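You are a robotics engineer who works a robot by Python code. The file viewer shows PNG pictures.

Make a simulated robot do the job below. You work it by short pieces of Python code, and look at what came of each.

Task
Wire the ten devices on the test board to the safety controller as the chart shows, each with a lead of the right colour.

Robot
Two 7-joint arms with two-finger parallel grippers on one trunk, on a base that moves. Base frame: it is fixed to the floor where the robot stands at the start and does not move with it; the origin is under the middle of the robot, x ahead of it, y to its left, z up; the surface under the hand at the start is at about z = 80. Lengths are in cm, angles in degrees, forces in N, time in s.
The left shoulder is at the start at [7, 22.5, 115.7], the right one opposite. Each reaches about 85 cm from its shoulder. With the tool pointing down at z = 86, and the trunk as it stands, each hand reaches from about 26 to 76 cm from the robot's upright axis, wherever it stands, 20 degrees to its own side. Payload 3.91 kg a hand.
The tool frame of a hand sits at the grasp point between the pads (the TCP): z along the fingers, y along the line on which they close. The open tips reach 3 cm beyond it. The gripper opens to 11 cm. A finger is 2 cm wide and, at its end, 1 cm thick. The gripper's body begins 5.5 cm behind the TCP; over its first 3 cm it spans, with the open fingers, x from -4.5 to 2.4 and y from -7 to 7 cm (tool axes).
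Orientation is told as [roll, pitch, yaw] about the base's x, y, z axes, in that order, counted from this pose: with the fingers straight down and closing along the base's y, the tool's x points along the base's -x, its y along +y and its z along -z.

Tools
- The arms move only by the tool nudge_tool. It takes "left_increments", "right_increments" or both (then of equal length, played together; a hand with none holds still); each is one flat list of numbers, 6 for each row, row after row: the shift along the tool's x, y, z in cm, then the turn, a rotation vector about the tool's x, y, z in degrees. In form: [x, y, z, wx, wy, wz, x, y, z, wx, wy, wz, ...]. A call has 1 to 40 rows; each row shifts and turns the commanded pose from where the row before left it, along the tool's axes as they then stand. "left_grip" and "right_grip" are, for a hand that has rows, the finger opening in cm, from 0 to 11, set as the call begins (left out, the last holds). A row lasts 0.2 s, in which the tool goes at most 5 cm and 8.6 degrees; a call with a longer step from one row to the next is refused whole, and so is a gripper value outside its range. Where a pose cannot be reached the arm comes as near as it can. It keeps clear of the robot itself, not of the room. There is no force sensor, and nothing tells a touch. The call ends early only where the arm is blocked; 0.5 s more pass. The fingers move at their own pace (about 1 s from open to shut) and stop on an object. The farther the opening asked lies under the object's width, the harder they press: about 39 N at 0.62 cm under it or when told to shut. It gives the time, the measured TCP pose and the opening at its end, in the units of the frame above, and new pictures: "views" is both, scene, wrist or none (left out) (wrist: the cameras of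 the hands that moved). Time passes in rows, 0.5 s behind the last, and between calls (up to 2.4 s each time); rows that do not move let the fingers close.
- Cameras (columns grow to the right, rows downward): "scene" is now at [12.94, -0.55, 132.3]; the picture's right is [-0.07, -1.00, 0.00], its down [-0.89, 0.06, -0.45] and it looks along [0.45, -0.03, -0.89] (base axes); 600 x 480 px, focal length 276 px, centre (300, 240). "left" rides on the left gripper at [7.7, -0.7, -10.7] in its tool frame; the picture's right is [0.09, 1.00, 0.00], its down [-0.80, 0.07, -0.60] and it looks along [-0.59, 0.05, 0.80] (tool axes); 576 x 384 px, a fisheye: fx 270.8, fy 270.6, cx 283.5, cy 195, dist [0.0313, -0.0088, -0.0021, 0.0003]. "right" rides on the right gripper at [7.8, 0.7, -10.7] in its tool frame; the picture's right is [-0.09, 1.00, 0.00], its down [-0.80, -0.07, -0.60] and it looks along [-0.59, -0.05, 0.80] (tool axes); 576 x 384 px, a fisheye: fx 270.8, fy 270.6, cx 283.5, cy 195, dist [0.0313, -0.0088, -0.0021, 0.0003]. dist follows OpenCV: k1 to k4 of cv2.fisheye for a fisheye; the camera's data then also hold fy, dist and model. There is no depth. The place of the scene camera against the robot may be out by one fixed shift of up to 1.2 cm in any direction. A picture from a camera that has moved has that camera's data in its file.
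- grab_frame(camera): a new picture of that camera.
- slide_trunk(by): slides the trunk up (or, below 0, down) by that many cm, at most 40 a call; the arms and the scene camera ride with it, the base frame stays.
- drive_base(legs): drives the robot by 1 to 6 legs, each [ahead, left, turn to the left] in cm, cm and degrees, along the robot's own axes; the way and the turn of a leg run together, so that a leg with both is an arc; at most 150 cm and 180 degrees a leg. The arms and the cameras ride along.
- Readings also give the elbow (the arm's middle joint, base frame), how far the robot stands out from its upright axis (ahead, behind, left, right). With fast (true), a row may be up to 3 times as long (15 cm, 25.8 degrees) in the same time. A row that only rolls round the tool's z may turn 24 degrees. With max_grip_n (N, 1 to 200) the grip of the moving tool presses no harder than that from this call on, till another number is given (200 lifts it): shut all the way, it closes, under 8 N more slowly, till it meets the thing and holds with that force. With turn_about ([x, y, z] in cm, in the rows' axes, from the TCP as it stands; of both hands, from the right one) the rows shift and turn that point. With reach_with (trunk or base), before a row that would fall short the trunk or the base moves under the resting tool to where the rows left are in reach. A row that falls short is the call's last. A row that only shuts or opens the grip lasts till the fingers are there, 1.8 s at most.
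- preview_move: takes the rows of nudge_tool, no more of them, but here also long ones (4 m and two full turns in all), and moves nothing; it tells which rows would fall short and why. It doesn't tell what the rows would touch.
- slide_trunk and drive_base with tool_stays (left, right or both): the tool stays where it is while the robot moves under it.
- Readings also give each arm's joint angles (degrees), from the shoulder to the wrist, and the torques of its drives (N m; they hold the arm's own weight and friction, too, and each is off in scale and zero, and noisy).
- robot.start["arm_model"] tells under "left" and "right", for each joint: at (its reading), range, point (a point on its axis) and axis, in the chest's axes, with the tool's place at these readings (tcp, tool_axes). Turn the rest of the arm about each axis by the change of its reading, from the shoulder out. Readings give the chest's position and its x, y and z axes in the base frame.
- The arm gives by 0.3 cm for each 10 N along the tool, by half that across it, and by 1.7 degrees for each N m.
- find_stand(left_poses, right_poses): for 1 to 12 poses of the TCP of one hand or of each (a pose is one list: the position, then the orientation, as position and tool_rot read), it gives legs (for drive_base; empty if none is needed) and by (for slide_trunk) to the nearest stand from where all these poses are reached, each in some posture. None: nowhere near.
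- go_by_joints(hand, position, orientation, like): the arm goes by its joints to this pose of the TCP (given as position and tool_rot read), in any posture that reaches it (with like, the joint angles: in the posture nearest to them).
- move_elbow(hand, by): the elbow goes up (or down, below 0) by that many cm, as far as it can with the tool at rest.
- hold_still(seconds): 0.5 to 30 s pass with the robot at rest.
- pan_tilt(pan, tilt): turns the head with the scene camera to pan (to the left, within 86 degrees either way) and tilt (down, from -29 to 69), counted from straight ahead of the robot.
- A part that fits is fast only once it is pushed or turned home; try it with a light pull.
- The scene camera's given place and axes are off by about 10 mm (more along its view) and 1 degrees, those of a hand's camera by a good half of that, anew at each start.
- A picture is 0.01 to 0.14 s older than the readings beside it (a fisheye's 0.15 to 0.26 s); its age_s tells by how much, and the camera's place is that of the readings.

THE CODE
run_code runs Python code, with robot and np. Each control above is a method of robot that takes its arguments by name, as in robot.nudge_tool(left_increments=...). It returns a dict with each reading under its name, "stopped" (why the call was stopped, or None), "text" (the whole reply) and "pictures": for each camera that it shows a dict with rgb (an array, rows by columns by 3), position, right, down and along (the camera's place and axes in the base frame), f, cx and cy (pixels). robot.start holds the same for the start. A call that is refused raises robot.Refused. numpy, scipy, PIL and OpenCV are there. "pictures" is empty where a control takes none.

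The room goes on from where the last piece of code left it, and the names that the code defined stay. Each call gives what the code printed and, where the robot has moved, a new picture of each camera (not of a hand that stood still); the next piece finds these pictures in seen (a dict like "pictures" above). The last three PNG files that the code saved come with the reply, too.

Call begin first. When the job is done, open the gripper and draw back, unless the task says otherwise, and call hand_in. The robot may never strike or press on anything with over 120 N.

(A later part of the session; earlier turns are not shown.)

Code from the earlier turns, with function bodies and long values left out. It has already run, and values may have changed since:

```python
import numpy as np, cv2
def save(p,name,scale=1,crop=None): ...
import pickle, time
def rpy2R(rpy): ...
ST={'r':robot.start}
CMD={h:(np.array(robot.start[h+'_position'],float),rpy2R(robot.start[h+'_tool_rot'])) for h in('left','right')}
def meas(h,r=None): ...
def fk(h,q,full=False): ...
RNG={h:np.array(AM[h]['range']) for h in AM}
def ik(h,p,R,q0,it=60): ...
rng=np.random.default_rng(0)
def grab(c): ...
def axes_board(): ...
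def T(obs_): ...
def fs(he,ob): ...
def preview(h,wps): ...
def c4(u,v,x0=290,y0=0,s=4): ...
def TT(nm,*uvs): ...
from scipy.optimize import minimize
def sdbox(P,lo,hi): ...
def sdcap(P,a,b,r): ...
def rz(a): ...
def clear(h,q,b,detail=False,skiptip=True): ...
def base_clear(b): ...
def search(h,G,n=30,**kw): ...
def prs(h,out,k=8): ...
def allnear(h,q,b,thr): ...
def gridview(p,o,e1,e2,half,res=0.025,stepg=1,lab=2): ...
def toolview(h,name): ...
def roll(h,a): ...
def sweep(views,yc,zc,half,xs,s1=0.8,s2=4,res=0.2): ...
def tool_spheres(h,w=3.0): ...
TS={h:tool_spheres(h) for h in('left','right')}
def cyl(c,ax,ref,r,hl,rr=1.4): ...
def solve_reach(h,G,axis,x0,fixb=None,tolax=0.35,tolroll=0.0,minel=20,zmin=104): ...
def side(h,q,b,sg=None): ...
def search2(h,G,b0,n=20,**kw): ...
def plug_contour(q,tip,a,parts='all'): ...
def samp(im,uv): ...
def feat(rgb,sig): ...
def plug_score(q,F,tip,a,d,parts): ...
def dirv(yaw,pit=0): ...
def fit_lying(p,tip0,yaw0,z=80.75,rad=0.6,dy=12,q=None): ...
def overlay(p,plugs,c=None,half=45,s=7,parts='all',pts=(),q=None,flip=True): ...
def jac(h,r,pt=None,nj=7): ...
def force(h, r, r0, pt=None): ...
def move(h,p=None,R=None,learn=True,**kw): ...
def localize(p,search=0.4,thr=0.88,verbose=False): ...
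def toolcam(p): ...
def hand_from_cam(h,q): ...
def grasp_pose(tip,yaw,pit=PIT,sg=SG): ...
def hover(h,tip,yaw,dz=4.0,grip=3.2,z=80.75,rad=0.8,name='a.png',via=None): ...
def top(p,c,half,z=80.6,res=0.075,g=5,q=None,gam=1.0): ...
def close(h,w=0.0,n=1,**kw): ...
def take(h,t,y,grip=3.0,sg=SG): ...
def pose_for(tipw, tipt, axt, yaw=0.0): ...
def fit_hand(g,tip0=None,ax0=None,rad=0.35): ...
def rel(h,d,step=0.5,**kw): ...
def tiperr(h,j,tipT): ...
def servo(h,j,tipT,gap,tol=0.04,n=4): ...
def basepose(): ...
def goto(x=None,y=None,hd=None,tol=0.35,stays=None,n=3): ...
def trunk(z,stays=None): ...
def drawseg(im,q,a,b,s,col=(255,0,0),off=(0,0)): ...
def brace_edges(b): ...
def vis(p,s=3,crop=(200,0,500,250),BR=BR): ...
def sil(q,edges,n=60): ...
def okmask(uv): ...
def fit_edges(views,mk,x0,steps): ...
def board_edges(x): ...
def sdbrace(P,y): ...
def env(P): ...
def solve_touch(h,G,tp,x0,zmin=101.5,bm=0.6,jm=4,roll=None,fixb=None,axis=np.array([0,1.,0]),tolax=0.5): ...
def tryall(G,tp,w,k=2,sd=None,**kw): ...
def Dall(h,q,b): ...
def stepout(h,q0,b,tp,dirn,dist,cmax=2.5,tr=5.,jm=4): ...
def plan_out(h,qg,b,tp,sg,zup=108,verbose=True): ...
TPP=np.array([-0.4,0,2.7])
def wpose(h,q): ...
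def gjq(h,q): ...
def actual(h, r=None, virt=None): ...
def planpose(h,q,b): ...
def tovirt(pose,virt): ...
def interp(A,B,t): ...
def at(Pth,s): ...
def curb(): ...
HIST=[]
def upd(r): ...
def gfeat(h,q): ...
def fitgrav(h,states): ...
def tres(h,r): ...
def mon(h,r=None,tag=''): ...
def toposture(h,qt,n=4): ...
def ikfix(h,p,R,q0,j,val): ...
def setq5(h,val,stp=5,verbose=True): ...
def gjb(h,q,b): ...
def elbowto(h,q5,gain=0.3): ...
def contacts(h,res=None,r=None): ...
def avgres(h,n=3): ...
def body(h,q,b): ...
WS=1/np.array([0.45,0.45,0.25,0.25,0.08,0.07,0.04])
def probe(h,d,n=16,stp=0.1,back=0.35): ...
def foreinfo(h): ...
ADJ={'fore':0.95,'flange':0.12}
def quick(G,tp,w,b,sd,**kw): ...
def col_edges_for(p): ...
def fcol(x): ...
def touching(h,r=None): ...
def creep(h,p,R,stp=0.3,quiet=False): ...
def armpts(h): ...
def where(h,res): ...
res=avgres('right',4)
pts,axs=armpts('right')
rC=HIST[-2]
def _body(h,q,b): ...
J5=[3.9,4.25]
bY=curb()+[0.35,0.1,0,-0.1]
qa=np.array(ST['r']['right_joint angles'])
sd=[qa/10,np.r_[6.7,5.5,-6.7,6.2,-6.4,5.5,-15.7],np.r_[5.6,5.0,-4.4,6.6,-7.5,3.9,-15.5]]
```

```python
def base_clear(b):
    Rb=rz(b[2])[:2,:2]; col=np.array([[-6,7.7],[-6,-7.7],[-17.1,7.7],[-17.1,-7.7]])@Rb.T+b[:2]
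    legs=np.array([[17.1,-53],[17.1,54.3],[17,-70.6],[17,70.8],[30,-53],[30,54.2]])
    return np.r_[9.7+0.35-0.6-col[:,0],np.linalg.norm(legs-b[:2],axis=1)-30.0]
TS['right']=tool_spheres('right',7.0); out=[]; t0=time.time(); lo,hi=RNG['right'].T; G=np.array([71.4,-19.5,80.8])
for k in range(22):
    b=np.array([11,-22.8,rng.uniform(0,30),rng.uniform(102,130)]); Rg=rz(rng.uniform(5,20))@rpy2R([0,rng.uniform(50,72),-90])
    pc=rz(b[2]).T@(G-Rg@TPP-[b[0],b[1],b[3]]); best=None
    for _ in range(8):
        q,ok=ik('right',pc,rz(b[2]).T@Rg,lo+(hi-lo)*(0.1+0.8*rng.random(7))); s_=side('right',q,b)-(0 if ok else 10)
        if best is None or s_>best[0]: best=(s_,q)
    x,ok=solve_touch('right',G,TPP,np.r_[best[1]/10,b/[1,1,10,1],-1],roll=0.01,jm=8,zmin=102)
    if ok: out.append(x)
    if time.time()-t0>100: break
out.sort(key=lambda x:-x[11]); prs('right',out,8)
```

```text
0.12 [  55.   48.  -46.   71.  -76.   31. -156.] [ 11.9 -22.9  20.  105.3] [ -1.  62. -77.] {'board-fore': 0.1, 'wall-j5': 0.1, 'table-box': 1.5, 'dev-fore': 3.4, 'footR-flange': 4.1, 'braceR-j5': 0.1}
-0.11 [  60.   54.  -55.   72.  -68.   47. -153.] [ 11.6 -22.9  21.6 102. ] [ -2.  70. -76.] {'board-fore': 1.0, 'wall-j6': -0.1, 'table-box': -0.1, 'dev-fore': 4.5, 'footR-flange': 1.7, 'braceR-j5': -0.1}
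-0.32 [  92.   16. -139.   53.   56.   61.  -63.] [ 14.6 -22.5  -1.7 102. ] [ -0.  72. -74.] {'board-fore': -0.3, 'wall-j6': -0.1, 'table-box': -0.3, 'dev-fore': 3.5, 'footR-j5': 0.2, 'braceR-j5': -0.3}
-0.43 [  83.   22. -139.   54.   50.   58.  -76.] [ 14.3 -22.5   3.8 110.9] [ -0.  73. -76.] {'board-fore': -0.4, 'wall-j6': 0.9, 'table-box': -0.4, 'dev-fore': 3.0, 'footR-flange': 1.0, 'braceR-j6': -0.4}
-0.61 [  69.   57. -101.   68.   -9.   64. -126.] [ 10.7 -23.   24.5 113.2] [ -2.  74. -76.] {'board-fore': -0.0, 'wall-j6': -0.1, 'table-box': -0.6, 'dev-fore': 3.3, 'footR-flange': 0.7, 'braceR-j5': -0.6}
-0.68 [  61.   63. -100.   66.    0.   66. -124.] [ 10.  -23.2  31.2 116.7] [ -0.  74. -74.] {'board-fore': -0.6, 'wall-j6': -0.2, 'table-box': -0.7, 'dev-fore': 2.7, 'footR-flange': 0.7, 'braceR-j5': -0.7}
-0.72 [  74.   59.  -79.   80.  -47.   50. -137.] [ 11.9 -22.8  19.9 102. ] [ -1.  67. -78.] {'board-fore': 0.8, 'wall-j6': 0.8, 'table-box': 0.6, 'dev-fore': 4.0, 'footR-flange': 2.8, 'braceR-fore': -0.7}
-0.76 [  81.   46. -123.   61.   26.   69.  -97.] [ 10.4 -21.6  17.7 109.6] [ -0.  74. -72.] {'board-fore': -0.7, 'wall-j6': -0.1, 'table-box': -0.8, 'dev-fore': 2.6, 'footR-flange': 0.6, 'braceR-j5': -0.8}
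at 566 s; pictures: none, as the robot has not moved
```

```python
xT=quick([71.45,-19.55,80.8],TPP,7.1,bY,sd,roll=0.01); qT=xT[:7]*10; pT=[qT]; TS['right']=tool_spheres('right',7.1)
for i in range(4): pT.append(stepout('right',pT[-1],bY,TPP,np.array([0,-0.25,1.])/1.03,0.4))
PT=[planpose('right',q,bY) for q in pT]
for q,(p,R) in zip(pT,PT): print(q.round(),(p+R@TPP).round(2),Dall('right',q,bY)[0].min().round(2))
def elb(h,q5=-75):
    if ST['r'][h+'_joint angles'][4]>q5+1.5: upd(robot.move_elbow(hand=h,by=float(min(-1.0,(q5-ST['r'][h+'_joint angles'][4])*0.35))))
close('right',7.1); elb('right'); mon('right')
for k in(4,3,2,1):
    ok=creep('right',*PT[k],stp=0.25)
    if not ok: break
    elb('right'); mon('right',tag='e')
```

```text
[  56.   52.  -46.   71.  -75.   36. -156.] [ 71.45 -19.55  80.8 ] 0.01
[  57.   53.  -46.   73.  -75.   34. -155.] [ 71.91 -19.99  81.4 ] 0.25
[  58.   54.  -46.   74.  -75.   33. -153.] [ 72.29 -20.48  82.03] 0.48
[  59.   55.  -46.   75.  -75.   31. -152.] [ 72.6  -21.05  82.63] 0.68
[  60.   56.  -47.   76.  -76.   30. -150.] [ 72.65 -21.56  83.34] 0.9
 [  62   56  -51   75  -76   36 -155] res [ 0.5  0.  -0.3 -0.2  0.   0.1 -0. ] [('wall-j5', 0.63), ('braceR-j5', 0.78), ('braceR-j6', 0.8)]
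[ 72.78 -21.51  83.18] [  64   59  -55   78  -71   34 -148] res [ 0.3  0.1  0.   0.  -0.1 -0.1  0. ] [('braceR-j5', 0.4), ('wall-body', 0.78), ('braceR-j6', 0.93)]
e [  62   58  -50   78  -74   32 -149] res [-0.4  0.2  0.1  0.2  0.1  0.1  0. ] [('braceR-j5', 0.66), ('wall-body', 0.78), ('braceR-j6', 0.94)]
[ 72.64 -21.    82.56] [  63   58  -54   77  -70   36 -150] res [ 0.3 -0.7 -0.3 -0.3 -0.1  0.1 -0. ] [('braceR-j5', 0.2), ('braceR-j6', 0.72), ('wall-body', 0.75)]
e [  60   56  -50   76  -73   34 -151] res [ 0.   0.1 -0.3  0.1  0.1  0.1 -0.1] [('braceR-j5', 0.51), ('wall-body', 0.74), ('wall-j5', 0.74)]
CONTACT [ 72.46 -20.75  82.3 ] [-3.2 -0.8 -1.7  1.1  0.1  0.   0. ] ['board-fore d0.80 F6.7 chi85', 'wall-j6 d0.75 F-5.2 chi91', 'braceR-j5 d0.09 F8.7 chi30']
at 578 s; pictures: scene, right
```

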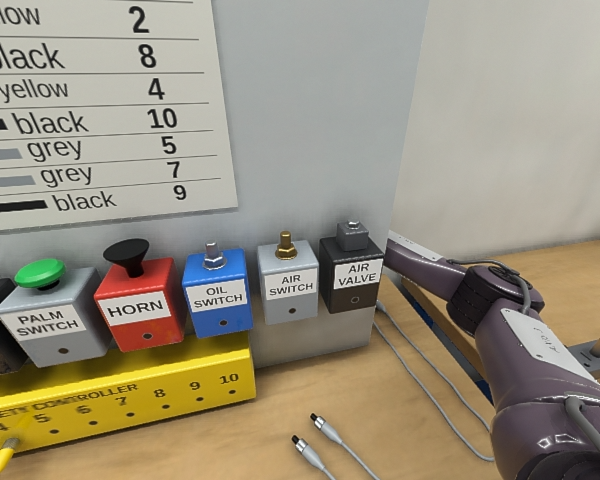

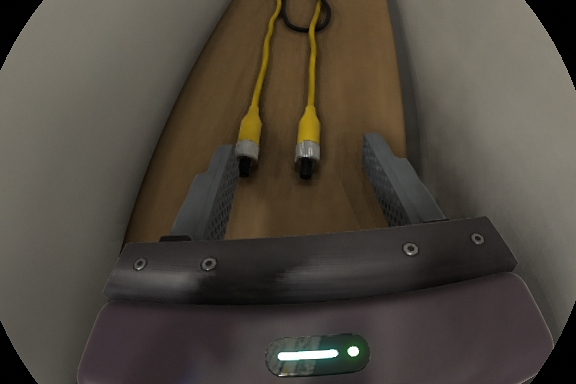

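```python
upd(robot.move_elbow(hand='right',by=-2.5)); mon('right'); close('right',9.0); mon('right')
home=CMD['right']
for i in range(10):
    r=rel('right',[0.12,0,0]); 
    if touching('right'): res=(tres('right',r)+avgres('right',1))/2; print('hit',res.round(1),contacts('right',res),actual('right')); break
    if i%2: elb('right',-76)
print(i,ST['r']['right_joint angles'],actual('right')); rel('right',[-0.3,0,0]); elb('right',-76); mon('right')
```

```text
[  56   53  -41   74  -79   30 -154] res [-0.1 -0.3 -0.4 -0.4 -0.1 -0.1 -0. ] [('wall-j5', 0.28), ('braceR-j6', 0.55), ('board-fore', 0.6)]
 [  56   53  -41   74  -79   30 -154] res [-0.6  0.3 -0.   0.   0.   0.   0. ] [('wall-j5', 0.23), ('braceR-j6', 0.66), ('board-fore', 0.69)]
hit [ 1.2  1.3  1.2 -1.1  0.9 -0.3 -0. ] ['board-fore d0.68 F-7.5 chi157', 'wall-body d0.27 F6.3 chi8', 'braceR-j5 d0.62 F-6.4 chi142'] {'wall-body': 0.27, 'wall-j5': 0.29, 'wall-j6': 0.32, 'braceR-j5': 0.62}
5 [61.8, 55.4, -51.4, 73.9, -72.9, 34.6, -151.8] {'wall-body': 0.27, 'wall-j5': 0.29, 'wall-j6': 0.32, 'braceR-j5': 0.62}
 [  61   55  -50   74  -75   34 -153] res [ 0.4 -0.3 -0.4 -0.1 -0.1  0.1 -0. ] [('wall-j5', 0.1), ('wall-j6', 0.3), ('wall-body', 0.38)]
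at 585 s; pictures: scene, right
```

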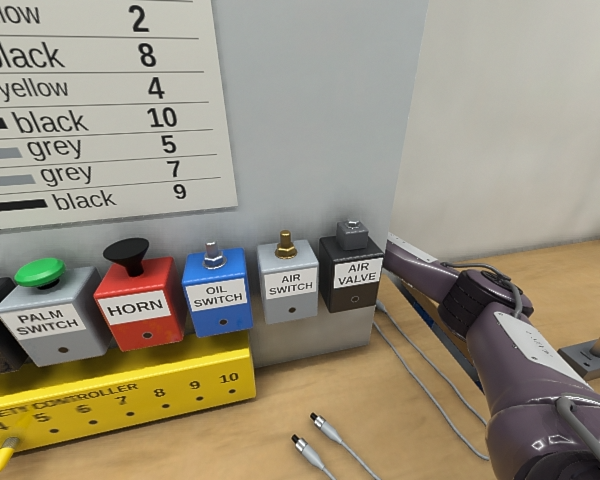

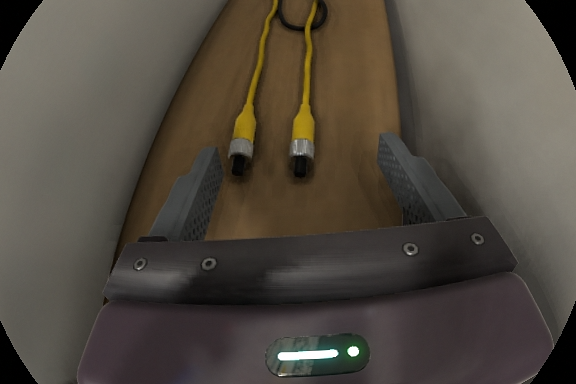

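```python
ADJ['body']=0.28; TS['right']=tool_spheres('right',9.0)
def walk(h,B,stp=0.3,q5=-76,verbose=True):
    A=CMD[h]; n=max(1,int(np.ceil(max(np.linalg.norm(A[0]-B[0]),np.linalg.norm(A[0]-22*A[1][:,2]-B[0]+22*B[1][:,2]))/stp)))
    for t in np.linspace(0,1,n+1)[1:]:
        move(h,*interp(A,B,t),learn=False,quiet=True); t1=touching(h); a1=actual(h); elb(h,q5); pm,Rm=meas(h)
        if touching(h):
            res=(tres(h,ST['r'])+avgres(h,1))/2
            if ((res*WS)**2).sum()>26: print('CONTACT',(pm+Rm@TPP).round(2),res.round(1),contacts(h,res),ST['r'][h+'_joint angles']); return False
        if verbose and (t1 or t==1): mon(h,tag=str((pm+Rm@TPP).round(2))+(' brushed ' if t1 else ''))
    return True
sh=np.array([0.1,0,0])
ok=walk('right',(PT[2][0]+sh,PT[2][1])) and walk('right',(PT[1][0]+sh,PT[1][1])) 
if ok: ok=walk('right',(PT[0][0]+sh+[0,0,0.1],PT[0][1]),0.25)
g=grab('right'); print(meas('right')[0]-CMD['right'][0])
```

```text
[ 72.44 -20.49  81.9 ] [  58   54  -46   74  -76   33 -154] res [ 0.5 -0.6  0.1  0.4  0.1 -0.   0. ] [('wall-j5', 0.22), ('wall-body', 0.45), ('wall-j6', 0.61)]
[ 71.94 -20.05  81.44] [  56   52  -44   72  -76   34 -156] res [ 0.4  0.4 -0.3  0.2 -0.   0.1  0. ] [('wall-j5', 0.11), ('braceR-j6', 0.26), ('braceR-j5', 0.43)]
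CONTACT [ 71.93 -20.01  81.46] [-2.2 -1.1 -1.5  0.5 -0.5  0.   0. ] ['board-fore d0.52 F5.5 chi91', 'wall-j5 d0.12 F-8.4 chi95', 'table-tip d0.88 F1.4 chi90', 'braceR-j6 d0.27 F7.8 chi13'] [55.5, 52.6, -43.6, 72.8, -76.2, 33.6, -155.5]
[-0.01 -0.09  0.16]
at 593 s; pictures: scene, right
```

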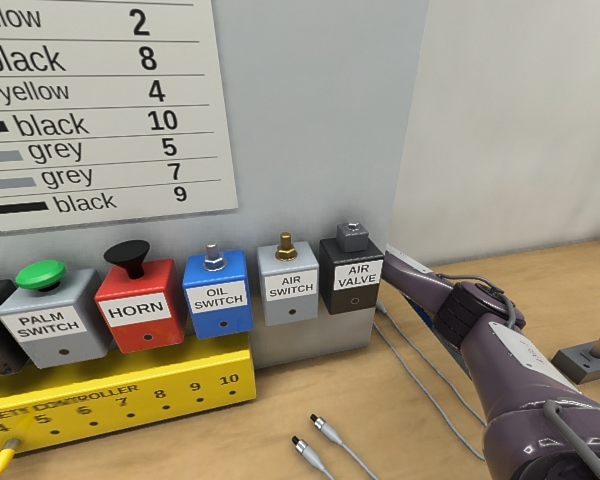

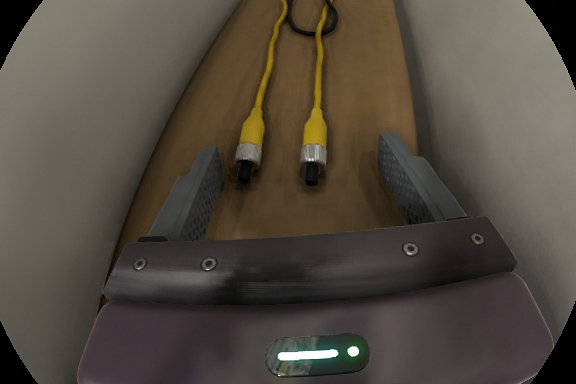

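```python
rJ6=HIST[-1]; move('right',CMD['right'][0]+[0.1,-0.1,0.15],None,learn=False,quiet=True); mon('right')
big=[(i,h_) for i,h_ in enumerate(HIST) if ((tres('right',h_)*WS)**2).sum()>40 and h_['right_position'][0]>65 and h_['right_position'][2]<90]
J6=[3.1,3.1]
def _body(h,q,b):
    p,Rt,pts,axs=fk(h,q,True); S_,N=TS[h]
    Pn=[p+S_[:,:3]@Rt.T]; rad=[S_[:,3]]; names=list(N)
    def add(n,X,r): X=np.atleast_2d(X); Pn.append(X); rad.append(np.full(len(X),r)); names.extend([n]*len(X))
    t=np.linspace(0,1,6)[:,None]; add('upper',pts[1]+t*(pts[3]-pts[1]),5.5); add('elbow',pts[3],6.2)
    t=np.linspace(0.15,0.95,20)[:,None]; add('fore',pts[3]+t*(pts[4]-pts[3]),3.3)
    d=pts[5]-pts[4]; df=pts[3]-pts[4]
    add('j5',pts[4],3.7); add('j5',cyl(pts[4],axs[4],df,J5[0],J5[1],0.3),0.3); add('j56',(pts[4]+pts[5])/2,3.0); add('j6',pts[5],2.9); add('j6',cyl(pts[5],axs[5],d,J6[0],J6[1],J6[2]),J6[2])
    Rb=rz(b[2]); o=np.array([b[0]+0.4*Rb[0,0],b[1]+0.4*Rb[1,0],b[3]])
    return np.vstack(Pn)@Rb.T+o,np.concatenate(rad),names,Rb@p+o,Rb@Rt
ADJ['flange']=0.0
for J6 in([3.3,3.3,1.4],[3.0,3.0,0.3],[3.3,2.7,0.3],[2.7,3.3,0.3],[3.5,3.1,1.2]):
    print(J6); last=None
    for i,h_ in big:
        if h_['right_position']==last or abs(tres('right',h_)[4])<0.25: continue
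        last=h_['right_position']; print('   ',i,tres('right',h_).round(1),{k:v for k,v in actual('right',h_).items() if v<0.5})
```

```text
[  56   53  -45   73  -75   35 -155] res [ 0.   0.3 -0.1 -0.3 -0.2  0.   0. ] [('wall-j5', 0.15), ('braceR-j5', 0.27), ('braceR-j6', 0.28)]
[3.3, 3.3, 1.4]
    92 [ 0.4  0.2  0.2 -0.6  0.5 -0.2  0. ] {'wall-j6': -0.07, 'wall-body': 0.07, 'board-fore': 0.31, 'wall-j5': 0.47}
    97 [-1.4  0.2 -0.2  1.1 -0.4  0.   0. ] {'braceR-flange': 0.09, 'wall-j6': 0.39}
    98 [-1.3  0.7 -0.2  1.3 -0.6  0.2  0. ] {'braceR-flange': 0.09, 'wall-j6': 0.39}
    227 [ 1.1  1.2  1.2 -0.9  0.9 -0.3 -0. ] {'wall-body': -0.04, 'wall-j5': 0.15, 'wall-j6': 0.22}
    228 [ 1.3  1.5  1.2 -1.3  0.9 -0.3 -0.1] {'wall-body': -0.01, 'wall-j5': 0.29, 'wall-j6': 0.32}
    242 [-1.9 -1.5 -1.8  0.2 -0.5 -0.   0. ] {'wall-j5': 0.13, 'braceR-j6': 0.25, 'braceR-j5': 0.4}
    243 [-2.4 -0.7 -1.2  0.8 -0.5  0.  -0. ] {'wall-j5': 0.12, 'braceR-j6': 0.27, 'braceR-j5': 0.41}
[3.0, 3.0, 0.3]
    92 [ 0.4  0.2  0.2 -0.6  0.5 -0.2  0. ] {'wall-j6': -0.09, 'wall-body': 0.07, 'board-fore': 0.31, 'wall-j5': 0.47}
    97 [-1.4  0.2 -0.2  1.1 -0.4  0.   0. ] {'braceR-flange': 0.09, 'wall-j6': 0.37}
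    98 [-1.3  0.7 -0.2  1.3 -0.6  0.2  0. ] {'braceR-flange': 0.09, 'wall-j6': 0.37}
    227 [ 1.1  1.2  1.2 -0.9  0.9 -0.3 -0. ] {'wall-body': -0.04, 'wall-j5': 0.15, 'wall-j6': 0.21}
    228 [ 1.3  1.5  1.2 -1.3  0.9 -0.3 -0.1] {'wall-body': -0.01, 'wall-j5': 0.29, 'wall-j6': 0.3}
    242 [-1.9 -1.5 -1.8  0.2 -0.5 -0.   0. ] {'wall-j5': 0.13, 'braceR-j5': 0.4, 'braceR-j6': 0.44}
    243 [-2.4 -0.7 -1.2  0.8 -0.5  0.  -0. ] {'wall-j5': 0.12, 'braceR-j5': 0.41, 'braceR-j6': 0.45}
[3.3, 2.7, 0.3]
    92 [ 0.4  0.2  0.2 -0.6  0.5 -0.2  0. ] {'wall-j6': -0.02, 'wall-body': 0.07, 'board-fore': 0.31, 'wall-j5': 0.47}
    97 [-1.4  0.2 -0.2  1.1 -0.4  0.   0. ] {'braceR-flange': 0.09, 'wall-j6': 0.44}
    98 [-1.3  0.7 -0.2  1.3 -0.6  0.2  0. ] {'braceR-flange': 0.09, 'wall-j6': 0.44}
    227 [ 1.1  1.2  1.2 -0.9  0.9 -0.3 -0. ] {'wall-body': -0.04, 'wall-j5': 0.15, 'wall-j6': 0.27}
    228 [ 1.3  1.5  1.2 -1.3  0.9 -0.3 -0.1] {'wall-body': -0.01, 'wall-j5': 0.29, 'wall-j6': 0.37}
    242 [-1.9 -1.5 -1.8  0.2 -0.5 -0.   0. ] {'wall-j5': 0.13, 'braceR-j5': 0.4}
    243 [-2.4 -0.7 -1.2  0.8 -0.5  0.  -0. ] {'wall-j5': 0.12, 'braceR-j5': 0.41}
[2.7, 3.3, 0.3]
    92 [ 0.4  0.2  0.2 -0.6  0.5 -0.2  0. ] {'wall-j6': -0.16, 'wall-body': 0.07, 'board-fore': 0.31, 'wall-j5': 0.47}
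    97 [-1.4  0.2 -0.2  1.1 -0.4  0.   0. ] {'braceR-flange': 0.09, 'wall-j6': 0.31}
    98 [-1.3  0.7 -0.2  1.3 -0.6  0.2  0. ] {'braceR-flange': 0.09, 'wall-j6': 0.31}
    227 [ 1.1  1.2  1.2 -0.9  0.9 -0.3 -0. ] {'wall-body': -0.04, 'wall-j6': 0.14, 'wall-j5': 0.15}
    228 [ 1.3  1.5  1.2 -1.3  0.9 -0.3 -0.1] {'wall-body': -0.01, 'wall-j6': 0.24, 'wall-j5': 0.29}
    242 [-1.9 -1.5 -1.8  0.2 -0.5 -0.   0. ] {'wall-j5': 0.13, 'braceR-j6': 0.18, 'braceR-j5': 0.4}
    243 [-2.4 -0.7 -1.2  0.8 -0.5  0.  -0. ] {'wall-j5': 0.12, 'braceR-j6': 0.19, 'braceR-j5': 0.41}
[3.5, 3.1, 1.2]
    92 [ 0.4  0.2  0.2 -0.6  0.5 -0.2  0. ] {'wall-j6': -0.1, 'wall-body': 0.07, 'board-fore': 0.31, 'wall-j5': 0.47}
    97 [-1.4  0.2 -0.2  1.1 -0.4  0.   0. ] {'braceR-flange': 0.09, 'wall-j6': 0.36}
    98 [-1.3  0.7 -0.2  1.3 -0.6  0.2  0. ] {'braceR-flange': 0.09, 'wall-j6': 0.36}
    227 [ 1.1  1.2  1.2 -0.9  0.9 -0.3 -0. ] {'wall-body': -0.04, 'wall-j5': 0.15, 'wall-j6': 0.19}
    228 [ 1.3  1.5  1.2 -1.3  0.9 -0.3 -0.1] {'wall-body': -0.01, 'wall-j6': 0.28, 'wall-j5': 0.29}
    242 [-1.9 -1.5 -1.8  0.2 -0.5 -0.   0. ] {'wall-j5': 0.13, 'braceR-j6': 0.38, 'braceR-j5': 0.4}
    243 [-2.4 -0.7 -1.2  0.8 -0.5  0.  -0. ] {'wall-j5': 0.12, 'braceR-j6': 0.39, 'braceR-j5': 0.41}
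at 593 s; pictures: scene
```

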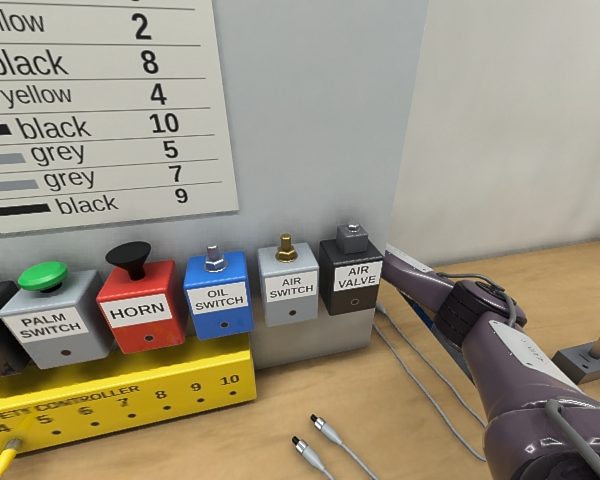

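```python
J6=[3.3,3.45,1.4]; _b0=_body
def _body(h,q,b):
    P_,rad,names,p,R=_b0(h,q,b); ax=rz(b[2])@fk(h,q,True)[3][5]; m=np.array([n=='j6' for n in names]); P_[m]-=0.22*ax*(1 if h=='right' else -1); return P_,rad,names,p,R
ADJ['flange']=0.1
for i in(92,97,243): print(actual('right',HIST[i]))
qa=np.array(ST['r']['right_joint angles']); off=meas('right')[0]-planpose('right',qa,bY)[0]; print(off)
bY2=bY+[off[0],off[1],0,off[2]]; sd=[qa/10,np.r_[6.7,5.5,-6.7,6.2,-6.8,4.5,-15.7]]
for G,w in[([71.5,-20.0,80.8],7.2),([71.5,-20.5,80.8],7.2),([72.0,-20.0,80.8],8.2),([72.5,-20.0,80.8],9.2),([72.5,-19.5,80.8],9.2),([73,-19.5,80.8],10.2)]:
    x=quick(G,TPP,w,bY2,sd,roll=0.01); p,R=planpose('right',x[:7]*10,bY2)
    print(G,round(x[11],2),(x[:7]*10).round(),'tip',p+R@[-0.5,-w/2,3],'z',R[:,2],allnear('right',x[:7]*10,bY2,x[11]+0.2))
```

```text
{'wall-j6': -0.01, 'wall-body': 0.07, 'board-fore': 0.31, 'wall-j5': 0.47}
{'braceR-flange': -0.01, 'wall-j6': 0.45, 'wall-body': 0.55, 'braceR-j6': 0.74}
{'braceR-j6': -0.1, 'wall-j5': 0.12, 'braceR-j5': 0.41, 'board-fore': 0.52}
[-0.02  0.48 -0.22]
[71.5, -20.0, 80.8] 0.08 [  61.   54.  -52.   72.  -75.   37. -155.] tip [ 67.96 -20.72  80.6 ] z [-0.23  0.84 -0.49] {'board-fore': 0.1, 'wall-j5': 0.1, 'braceR-fore': 0.1, 'braceR-j5': 0.1, 'braceR-j6': 0.1}
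[71.5, -20.5, 80.8] 0.16 [  63.   55.  -56.   73.  -74.   38. -154.] tip [ 67.97 -21.25  80.6 ] z [-0.23  0.83 -0.51] {'board-fore': 0.3, 'wall-j5': 0.2, 'braceR-fore': 0.2, 'braceR-j5': 0.2, 'braceR-j6': 0.2}
[72.0, -20.0, 80.8] 0.15 [  60.   54.  -51.   73.  -74.   35. -153.] tip [ 67.96 -20.75  80.6 ] z [-0.21  0.84 -0.5 ] {'board-fore': 0.2, 'wall-j5': 0.2, 'braceR-fore': 0.2, 'braceR-j5': 0.2, 'braceR-j6': 0.2}
[72.5, -20.0, 80.8] 0.19 [  59.   53.  -49.   73.  -74.   33. -152.] tip [ 67.95 -20.74  80.61] z [-0.18  0.84 -0.51] {'board-fore': 0.2, 'wall-j5': 0.2, 'braceR-fore': 0.3, 'braceR-j5': 0.2, 'braceR-j6': 0.2}
[72.5, -19.5, 80.8] 0.1 [  57.   53.  -47.   72.  -74.   34. -153.] tip [ 67.95 -20.23  80.62] z [-0.19  0.86 -0.47] {'board-fore': 0.1, 'wall-j5': 0.1, 'braceR-fore': 0.2, 'braceR-j5': 0.1, 'braceR-j6': 0.1}
[73, -19.5, 80.8] 0.1 [  55.   52.  -44.   72.  -74.   31. -153.] tip [ 67.95 -20.24  80.52] z [-0.16  0.86 -0.48] {'board-fore': 0.1, 'wall-body': 0.2, 'wall-finger': 0.1, 'wall-j5': 0.2, 'braceR-j5': 0.1, 'braceR-j6': 0.1}
at 593 s; pictures: none, as the robot has not moved
```

```python
RES={}
for w in(5,6.5,8,9.5):
    tp=np.array([-1,-(w/2+0.4),2.95]); x=quick([68.9,-19.85,81.5],tp,w,bY2,sd,roll=0.12); p,R=planpose('right',x[:7]*10,bY2); RES[w]=(x,tp)
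    print(w,round(x[11],2),(x[:7]*10).round(),'ctr',p+R@TPP,'z',R[:,2],'roll',R[2,1].round(2),allnear('right',x[:7]*10,bY2,x[11]+0.15))
w=6.5; x,tp=RES[w]
for y in(-21,-23,-25,-27):
    for xx in(68.9,70):
        x=quick([xx,y,81.5],tp,w,bY2,[x],roll=0.12); p,R=planpose('right',x[:7]*10,bY2); print(xx,y,round(x[11],2),(x[:7]*10).round(),'z',R[:,2])
```

```text
5 0.13 [  57.   53.  -47.   72.  -74.   38. -158.] ctr [ 71.65 -19.06  82.3 ] z [-0.22  0.88 -0.42] roll 0.05 {'board-fore': 0.1, 'wall-j5': 0.1, 'braceR-fore': 0.3, 'braceR-j5': 0.1, 'braceR-j6': 0.1}
6.5 0.17 [  55.   52.  -43.   72.  -74.   36. -161.] ctr [ 72.31 -18.89  82.58] z [-0.2   0.89 -0.41] roll 0.12 {'board-fore': 0.2, 'wall-j5': 0.2, 'braceR-j5': 0.2, 'braceR-j6': 0.2}
8 0.15 [  53.   51.  -39.   73.  -74.   32. -159.] ctr [ 73.08 -18.86  82.67] z [-0.15  0.89 -0.43] roll 0.12 {'board-fore': 0.1, 'wall-body': 0.1, 'braceR-j5': 0.1, 'braceR-j6': 0.1}
9.5 0.02 [  51.   51.  -35.   75.  -74.   26. -156.] ctr [ 73.85 -18.94  82.76] z [-0.1   0.88 -0.46] roll 0.12 {'board-fore': 0.0, 'wall-body': 0.0, 'wall-finger': 0.1, 'braceR-j5': 0.0, 'braceR-j6': 0.0}
68.9 -21 0.38 [  59.   54.  -47.   74.  -75.   34. -160.] z [-0.19  0.86 -0.48]
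70 -21 0.23 [  56.   54.  -42.   76.  -75.   27. -155.] z [-0.11  0.84 -0.53]
68.9 -23 0.64 [  66.   57.  -56.   76.  -75.   34. -159.] z [-0.18  0.8  -0.57]
70 -23 0.39 [  63.   57.  -51.   78.  -75.   27. -153.] z [-0.1   0.78 -0.62]
68.9 -25 0.8 [  74.   60.  -66.   78.  -75.   35. -158.] z [-0.17  0.74 -0.65]
70 -25 0.51 [  72.   60.  -61.   80.  -75.   28. -153.] z [-0.09  0.71 -0.69]
68.9 -27 0.73 [  86.   61.  -80.   77.  -75.   38. -161.] z [-0.19  0.68 -0.71]
70 -27 0.62 [  80.   62.  -72.   81.  -75.   28. -153.] z [-0.09  0.66 -0.75]
at 593 s; pictures: none, as the robot has not moved
```

```python
w=6.5; x0,tp=RES[w]; DR=[]; x=x0
for y in(-19.85,-21,-22,-23,-24,-25,-26,-27):
    x=quick([68.92,y,81.5],tp,w,bY2,[x],roll=0.12); DR.append(planpose('right',x[:7]*10,bY2))
TS['right']=tool_spheres('right',w)
up=np.array([0,0,1.])
ok=walk('right',(DR[1][0]+1.0*up,DR[1][1]),0.35); close('right',w)
ok=ok and walk('right',(DR[0][0]+0.45*up,DR[0][1]),0.3)
print(ok,meas('right')[0]-CMD['right'][0])
g=grab('right'); pm,Rm=meas('right'); L=[]
t,y,sc_=fit_lying(g,(69.0,-21.35),-84,rad=0.3); print(t,y,sc_,'finger',pm+Rm@tp)
save(overlay(g,[(t,dirv(y))],half=40,s=7,flip=False,pts=[pm+Rm@tp,t-1.5*dirv(y)+0.75*up]),'a.png')
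```

```text
[ 72.25 -20.07  83.39] [  59   54  -45   74  -76   33 -159] res [ 0.5 -0.6 -0.3  0.  -0.   0.1  0. ] [('wall-j5', 0.41), ('braceR-j6', 0.52), ('board-fore', 0.55)]
[ 72.46 -18.86  83.01] [  56   52  -42   72  -75   35 -161] res [ 0.3 -0.3  0.  -0.1 -0.1  0.1 -0.1] [('wall-j5', -0.18), ('wall-body', 0.2), ('board-fore', 0.26)]
True [ 0.15  0.03 -0.02]
[ 69.09 -21.3   80.75] -84.00831485666735 0.2835749597114356 finger [ 69.05 -19.85  81.94]
at 609 s; pictures: scene, right, a.png
```

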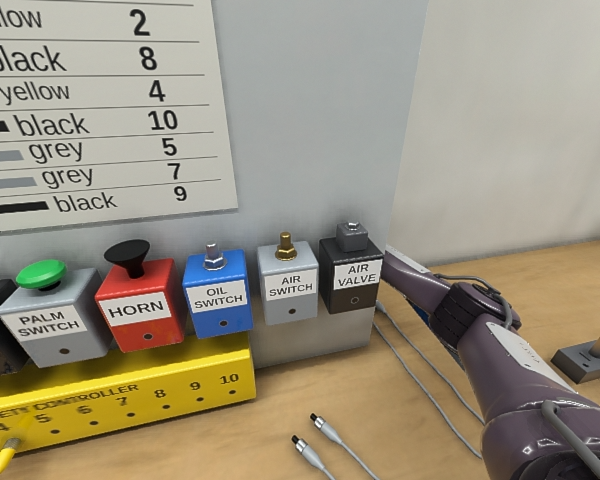

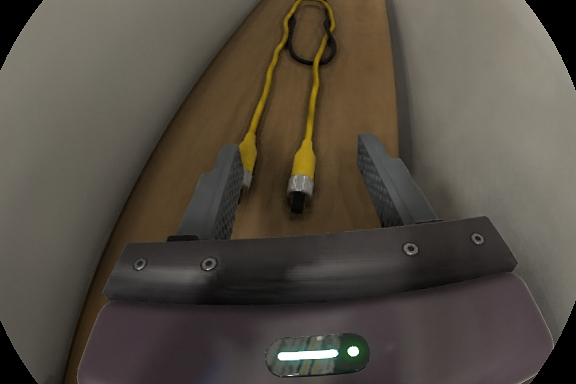

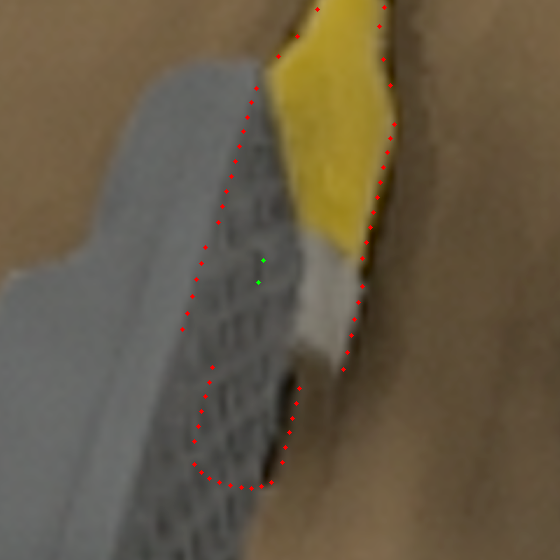

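```python
def Fabs(h,pt,r=None):
    r=r or ST['r']; J=jac(h,r,pt); res=tres(h,r); F=-np.linalg.lstsq(J*WS[:,None],res*WS,rcond=None)[0]; return F,(((res+J@F)*WS)**2).sum()
dz=0.45; dx=-0.05
for i in range(9):
    dz-=0.1; move('right',DR[0][0]+[dx,0,dz],DR[0][1],learn=False,quiet=True); 
    if i%2==0: elb('right',-76)
    F,chi=Fabs('right',tp); pm,Rm=meas('right'); print(round(dz,2),(pm+Rm@tp).round(2),F.round(1),round(chi))
    if F[2]>3 or chi>25: break
def drag(s0,s1,ds=0.33,Ft=4.0):
    global dz
    for s in np.linspace(s0,s1,int(round((s1-s0)/ds))+1)[1:]:
        p,R=at(DR,s); move('right',p+[dx,0,dz],R,learn=False,quiet=True); elb('right',-74)
        F,chi=Fabs('right',tp); pm,Rm=meas('right'); print(round(s,2),round(dz,2),(pm+Rm@tp).round(2),F.round(1),round(chi))
        dz+=float(np.clip((F[2]-Ft)*0.025,-0.1,0.1))
        if chi>40: print(contacts('right')); return False
    return True
if F[2]>3 and chi<25: drag(0,1)
g=grab('right'); save(top(g,(70.5,-19),(6,5),z=80.75,res=0.015,g=1,gam=0.6),'a.png')
```

```text
0.35 [ 68.91 -19.89  81.74] [ 0.1 -0.2  0.1] 2
0.25 [ 69.09 -19.8   81.68] [ 0.4 -0.8  0.1] 6
0.15 [ 68.93 -19.92  81.65] [ 0.4 -0.3  0.1] 2
0.05 [ 68.95 -19.85  81.68] [ 0.1 -0.3 -0.1] 5
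-0.05 [ 68.99 -19.74  81.41] [ 0.2 -0.3  1.7] 15
-0.15 [ 68.94 -19.74  81.4 ] [-0.1 -0.7  3.5] 11
0.33 -0.15 [ 68.86 -20.2   81.53] [-0.2  1.6  4.3] 2
0.67 -0.14 [ 68.96 -20.49  81.5 ] [-0.   0.9  3. ] 3
1.0 -0.17 [ 68.91 -20.99  81.26] [-0.1  0.  -0.1] 2
at 616 s; pictures: scene, right, a.png
```

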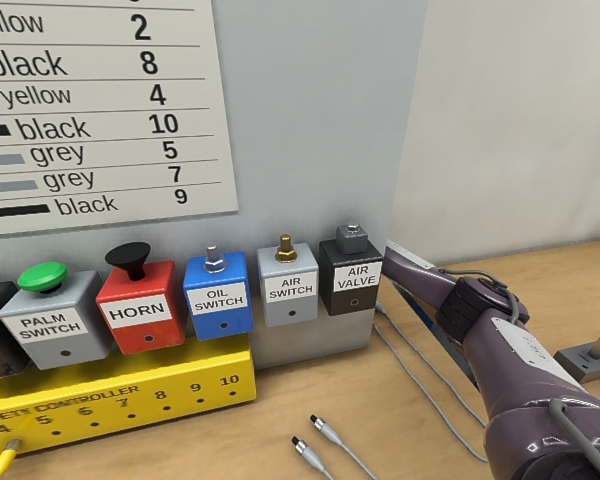

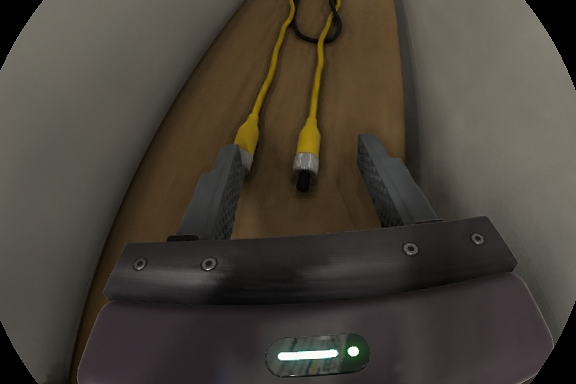

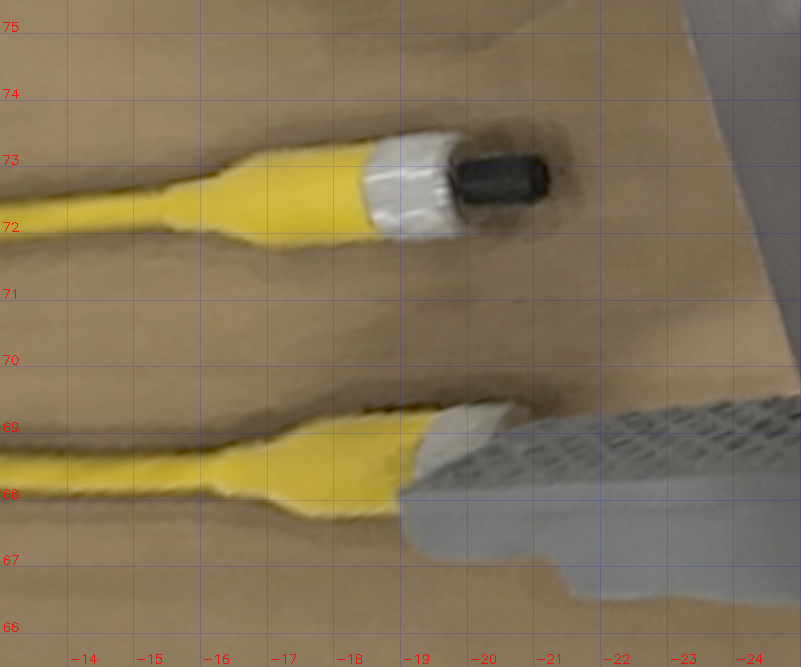

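```python
p,R=CMD['right']; move('right',p+0.9*up,R,learn=False,quiet=True); elb('right',-76)
w=6.5; tp=np.array([-1,-(w/2),2.95]); DR=[]; x=x0
for y in(-19.8,-21,-22,-23,-24,-25,-26,-27):
    x=quick([68.6,y,81.5],tp,w,bY2,[x],roll=0.05); DR.append(planpose('right',x[:7]*10,bY2)); print(round(x[11],2),end=' ')
TS['right']=tool_spheres('right',w)
close('right',8.5); ok=walk('right',(DR[0][0]+0.5*up,DR[0][1]),0.35)
g=grab('right'); t,y,sc_=fit_lying(g,(68.85,-21.7),-85,rad=0.4); close('right',w); pm,Rm=meas('right'); ax_=t-1.9*dirv(y); print(t,y,sc_,'axis',ax_,'finger',pm+Rm@tp,pm-CMD['right'][0])
```

```text
0.11 0.33 0.47 0.62 0.77 0.76 0.69 0.62 [ 71.72 -18.99  82.76] [  56   52  -44   72  -76   37 -158] res [-0.2  0.  -0.1 -0.3  0.1  0.  -0. ] [('wall-j5', -0.19), ('board-fore', 0.23), ('wall-j6', 0.39)]
[ 68.84 -21.79  80.75] -86.60513026873218 0.4587585920079507 axis [ 68.73 -19.9   80.75] finger [ 68.75 -19.94  81.98] [ 0.16 -0.11 -0.02]
at 626 s; pictures: scene, right
```

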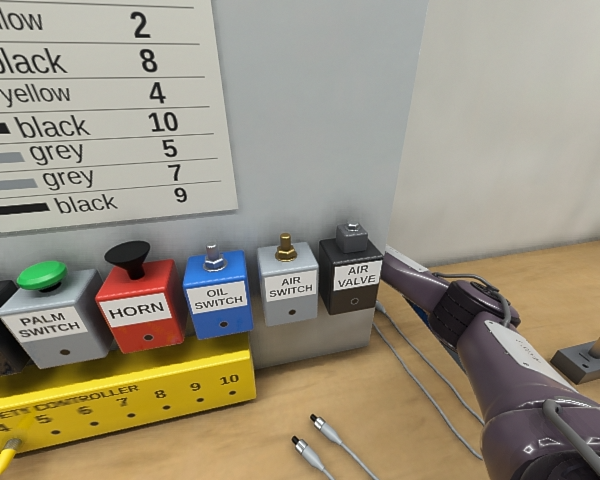

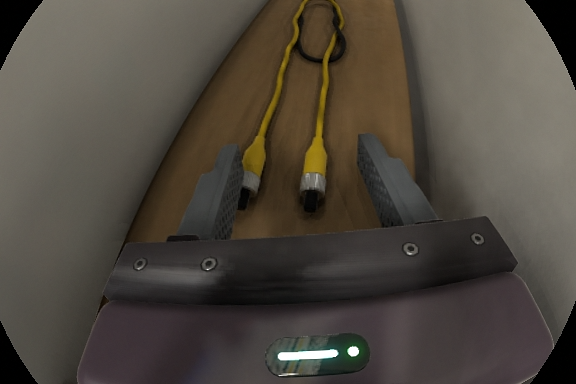

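```python
w=6.85; close('right',w); tp=np.array([-1,-(w/2),2.95]); dz=0.5; dx=0.0
for i in range(10):
    dz-=0.1; move('right',DR[0][0]+[dx,0,dz],DR[0][1],learn=False,quiet=True); 
    if i%2==0: elb('right',-76)
    F,chi=Fabs('right',tp); pm,Rm=meas('right')
    if F[2]>2.5 or chi>25: break
print(round(dz,2),(pm+Rm@tp).round(2),F.round(1),round(chi))
if F[2]>2.5 and chi<25: drag(0,2,Ft=3.5)
g=grab('right'); save(top(g,(70.5,-20),(6,5),z=80.75,res=0.02,g=1,gam=0.6),'a.png')
```

```text
-0.1 [ 68.51 -19.98  81.36] [0.4 0.2 3.3] 25
at 631 s; pictures: scene, right, a.png
```

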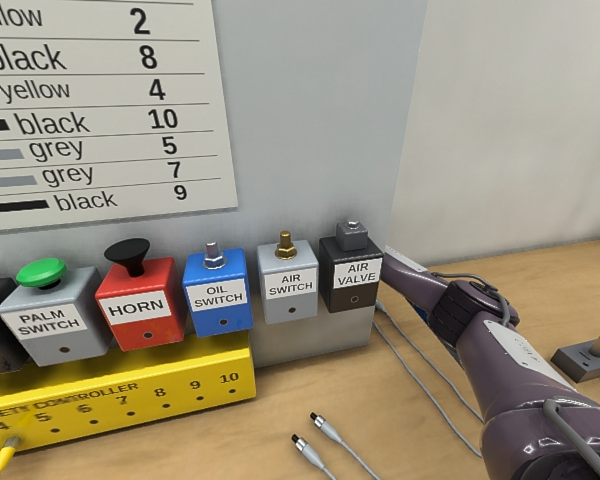

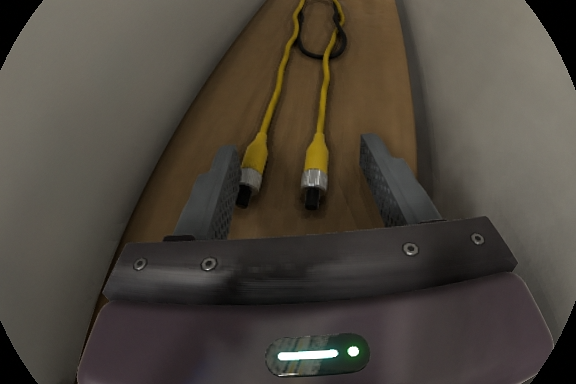

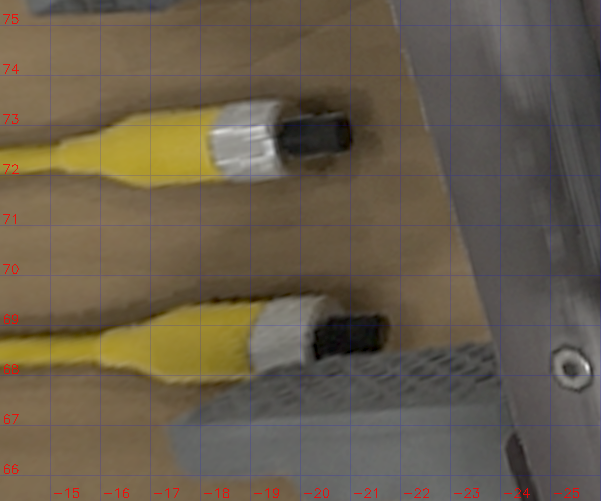

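```python
drag(0,2,Ft=3.5)
g=grab('right'); save(top(g,(70.5,-21),(6,5),z=80.75,res=0.02,g=1,gam=0.6),'a.png')
```

```text
0.33 -0.1 [ 68.39 -20.21  81.38] [-0.9  0.8  2.5] 3
0.67 -0.12 [ 68.41 -20.57  81.26] [-0.7  0.   1.4] 5
1.0 -0.18 [ 68.56 -20.97  81.36] [ 0.5  0.1 -0.1] 3
1.33 -0.27 [ 68.65 -21.28  81.27] [0.2 0.2 0.2] 5
1.67 -0.35 [ 68.59 -21.72  81.02] [ 0.1  0.3 -0.2] 3
2.0 -0.45 [ 68.47 -22.07  81.03] [0.4 0.2 0.3] 3
at 635 s; pictures: scene, right, a.png
```

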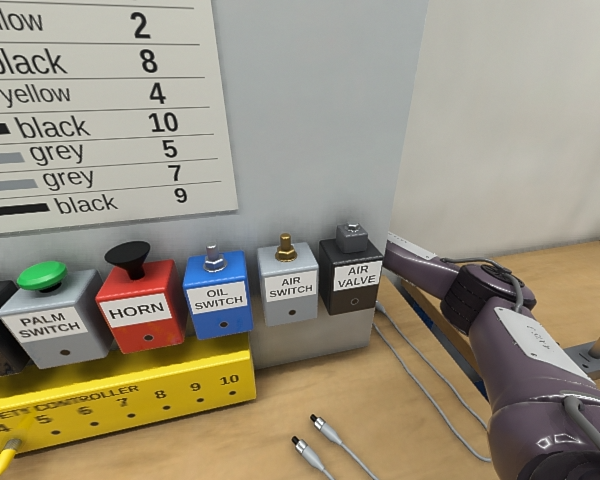

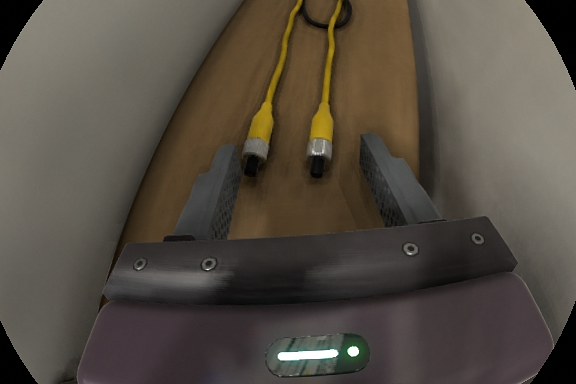

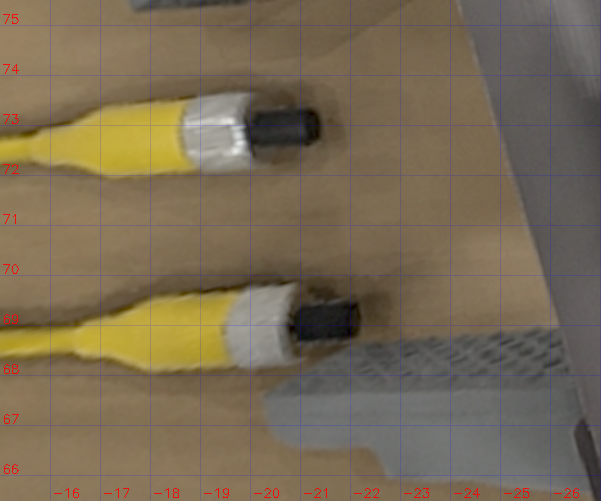

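```python
p,R=CMD['right']; move('right',p+1.0*up,R,learn=False,quiet=True); elb('right',-76)
print(min(actual('right',h_).get('wall-j5',9) for h_ in HIST[-90:]))
_env=env
def solve_touch(h,G,tp,x0,zmin=101.5,bm=0.6,jm=4,roll=None,fixb=None,axis=np.array([0,1.,0]),tolax=0.5):
    lo,hi=RNG[h].T
    def cons(x):
        q=x[:7]*10;b=x[7:11]*[1,1,10,1]; D,tz,p,R=Dall(h,q,b)
        c=np.r_[D-x[11],side(h,q,b)-3.3-x[11],tz]
        if roll is not None: c=np.r_[c,10*(roll-R[2,1]),10*(roll+R[2,1]),10*(tolax-R[:,1]@axis),10*(tolax+R[:,1]@axis)]
        return c
    def eq(x):
        p,R=planpose(h,x[:7]*10,x[7:11]*[1,1,10,1]); return p+R@tp-G
    bnds=[((l+jm)/10,(u-jm)/10) for l,u in zip(lo,hi)]+[(v,v) for v in np.array(fixb)/[1,1,10,1]]+[(-20,6)]
    s=minimize(lambda x:-x[11],x0,jac=lambda x:np.r_[np.zeros(11),-1],constraints=[dict(type='ineq',fun=cons),dict(type='eq',fun=eq)],bounds=bnds,method='SLSQP',options=dict(maxiter=150))
    return s.x,np.abs(eq(s.x)).max()<0.05 and cons(s.x).min()>-0.05
def Dall(h,q,b):
    P_,rad,names,p,R=body(h,q,b); E=env(P_); nm=np.array(names); tips=(nm=='tip')|(nm=='finger'); E['table']=np.where(tips,9,E['table']); E['wall']=E['wall']+0.3*(nm=='j5')
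    return np.min([E[k] for k in E],0)-rad,(P_[tips,2]-rad[tips]-80.05),p,R
g=grab('right'); tf,yf,_=fit_lying(g,(72.9,-21.1),-86,rad=0.4); tn,yn,_=fit_lying(g,(69.05,-21.95),-85,rad=0.4); print(tf,yf,tn,yn)
for G,w,ro in[([69.0,-21.45,80.8],2,0.12),([69.5,-21.4,80.8],2.6,0.05),([70.2,-21.3,80.8],3.8,0.02),([71.1,-19.9,80.8],6.6,0.01),([71.1,-19.5,80.8],6.6,0.01),([72.85,-20.5,80.8],2,0.12)]:
    x=quick(G,TPP,w,bY2,sd,roll=ro); p,R=planpose('right',x[:7]*10,bY2)
    print(G,round(x[11],2),(x[:7]*10).round(),'tip',p+R@[-0.5,-w/2,3],'z',R[:,2],allnear('right',x[:7]*10,bY2,x[11]+0.2))
```

```text
-0.36
[ 72.89 -21.03  80.75] -84.92221901947381 [ 69.01 -21.82  80.75] -85.29970978938647
[69.0, -21.45, 80.8] 0.02 [  74.   56.  -76.   71.  -70.   54. -153.] tip [ 67.97 -21.6   80.7 ] z [-0.37  0.83 -0.43] {'wall-j5': -0.3, 'wall-j6': 0.0, 'braceR-flange': 0.1, 'braceR-fore': 0.0, 'braceR-j5': 0.0, 'braceR-j6': 0.0}
[69.5, -21.4, 80.8] 0.11 [  72.   56.  -73.   71.  -71.   51. -157.] tip [ 68.2  -21.67  80.64] z [-0.34  0.82 -0.45] {'wall-j5': -0.2, 'wall-j6': 0.1, 'braceR-flange': 0.3, 'braceR-fore': 0.1, 'braceR-j5': 0.1, 'braceR-j6': 0.1}
[70.2, -21.3, 80.8] 0.22 [  70.   56.  -68.   72.  -72.   47. -157.] tip [ 68.34 -21.74  80.61] z [-0.31  0.82 -0.48] {'wall-j5': -0.1, 'wall-j6': 0.2, 'braceR-fore': 0.2, 'braceR-j5': 0.2, 'braceR-j6': 0.2}
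[71.1, -19.9, 80.8] 0.09 [  61.   53.  -54.   71.  -75.   40. -157.] tip [ 67.87 -20.63  80.61] z [-0.26  0.85 -0.46] {'board-fore': 0.1, 'wall-j5': -0.2, 'braceR-fore': 0.1, 'braceR-j5': 0.3, 'braceR-j6': 0.1}
[71.1, -19.5, 80.8] 0.02 [  60.   53.  -52.   70.  -75.   40. -157.] tip [ 67.87 -20.21  80.61] z [-0.26  0.86 -0.44] {'board-fore': 0.0, 'wall-j5': -0.3, 'braceR-fore': 0.0, 'braceR-j5': 0.2, 'braceR-j6': 0.0}
[72.85, -20.5, 80.8] 0.33 [  60.   54.  -50.   73.  -74.   32. -146.] tip [ 71.81 -20.44  80.65] z [-0.17  0.83 -0.53] {'board-fore': 0.3, 'wall-body': 0.3, 'wall-j5': 0.2, 'braceR-fore': 0.5, 'braceR-j5': 0.3, 'braceR-j6': 0.3}
at 637 s; pictures: scene, right
```

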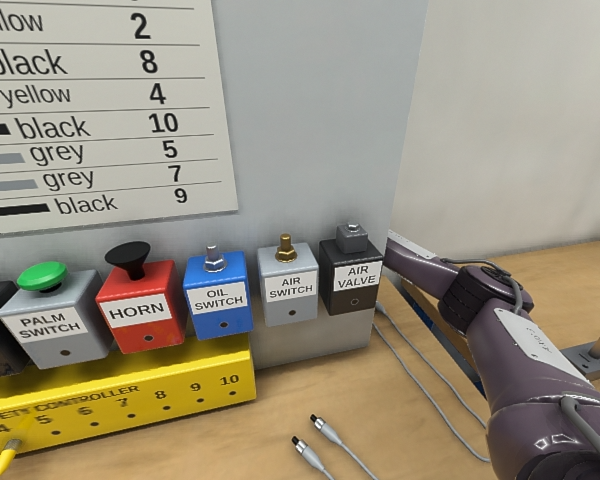

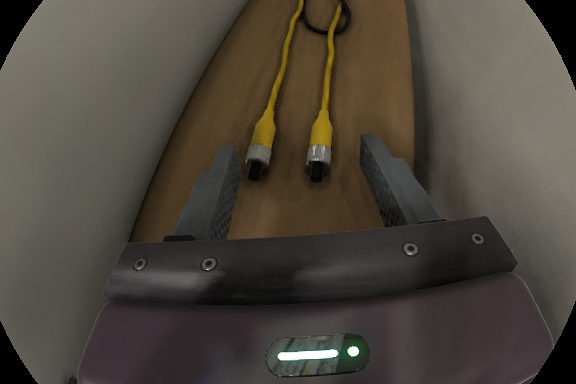

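```python
g=grab('right')
save(g['rgb'],'r_now.png',2)
print(CMD['right'])
mon('right')
```

```text
(array([ 72.16, -23.  ,  84.63]), array([[-0.19,  0.96, -0.22],
       [ 0.5 ,  0.28,  0.82],
       [ 0.85,  0.05, -0.53]]))
 [  63   55  -52   74  -77   35 -157] res [ 0.4 -0.4 -0.3 -0.5 -0.1 -0.  -0.1] [('wall-j5', 0.21), ('board-fore', 0.53), ('wall-j6', 0.67)]
at 637 s; pictures: r_now.png
```

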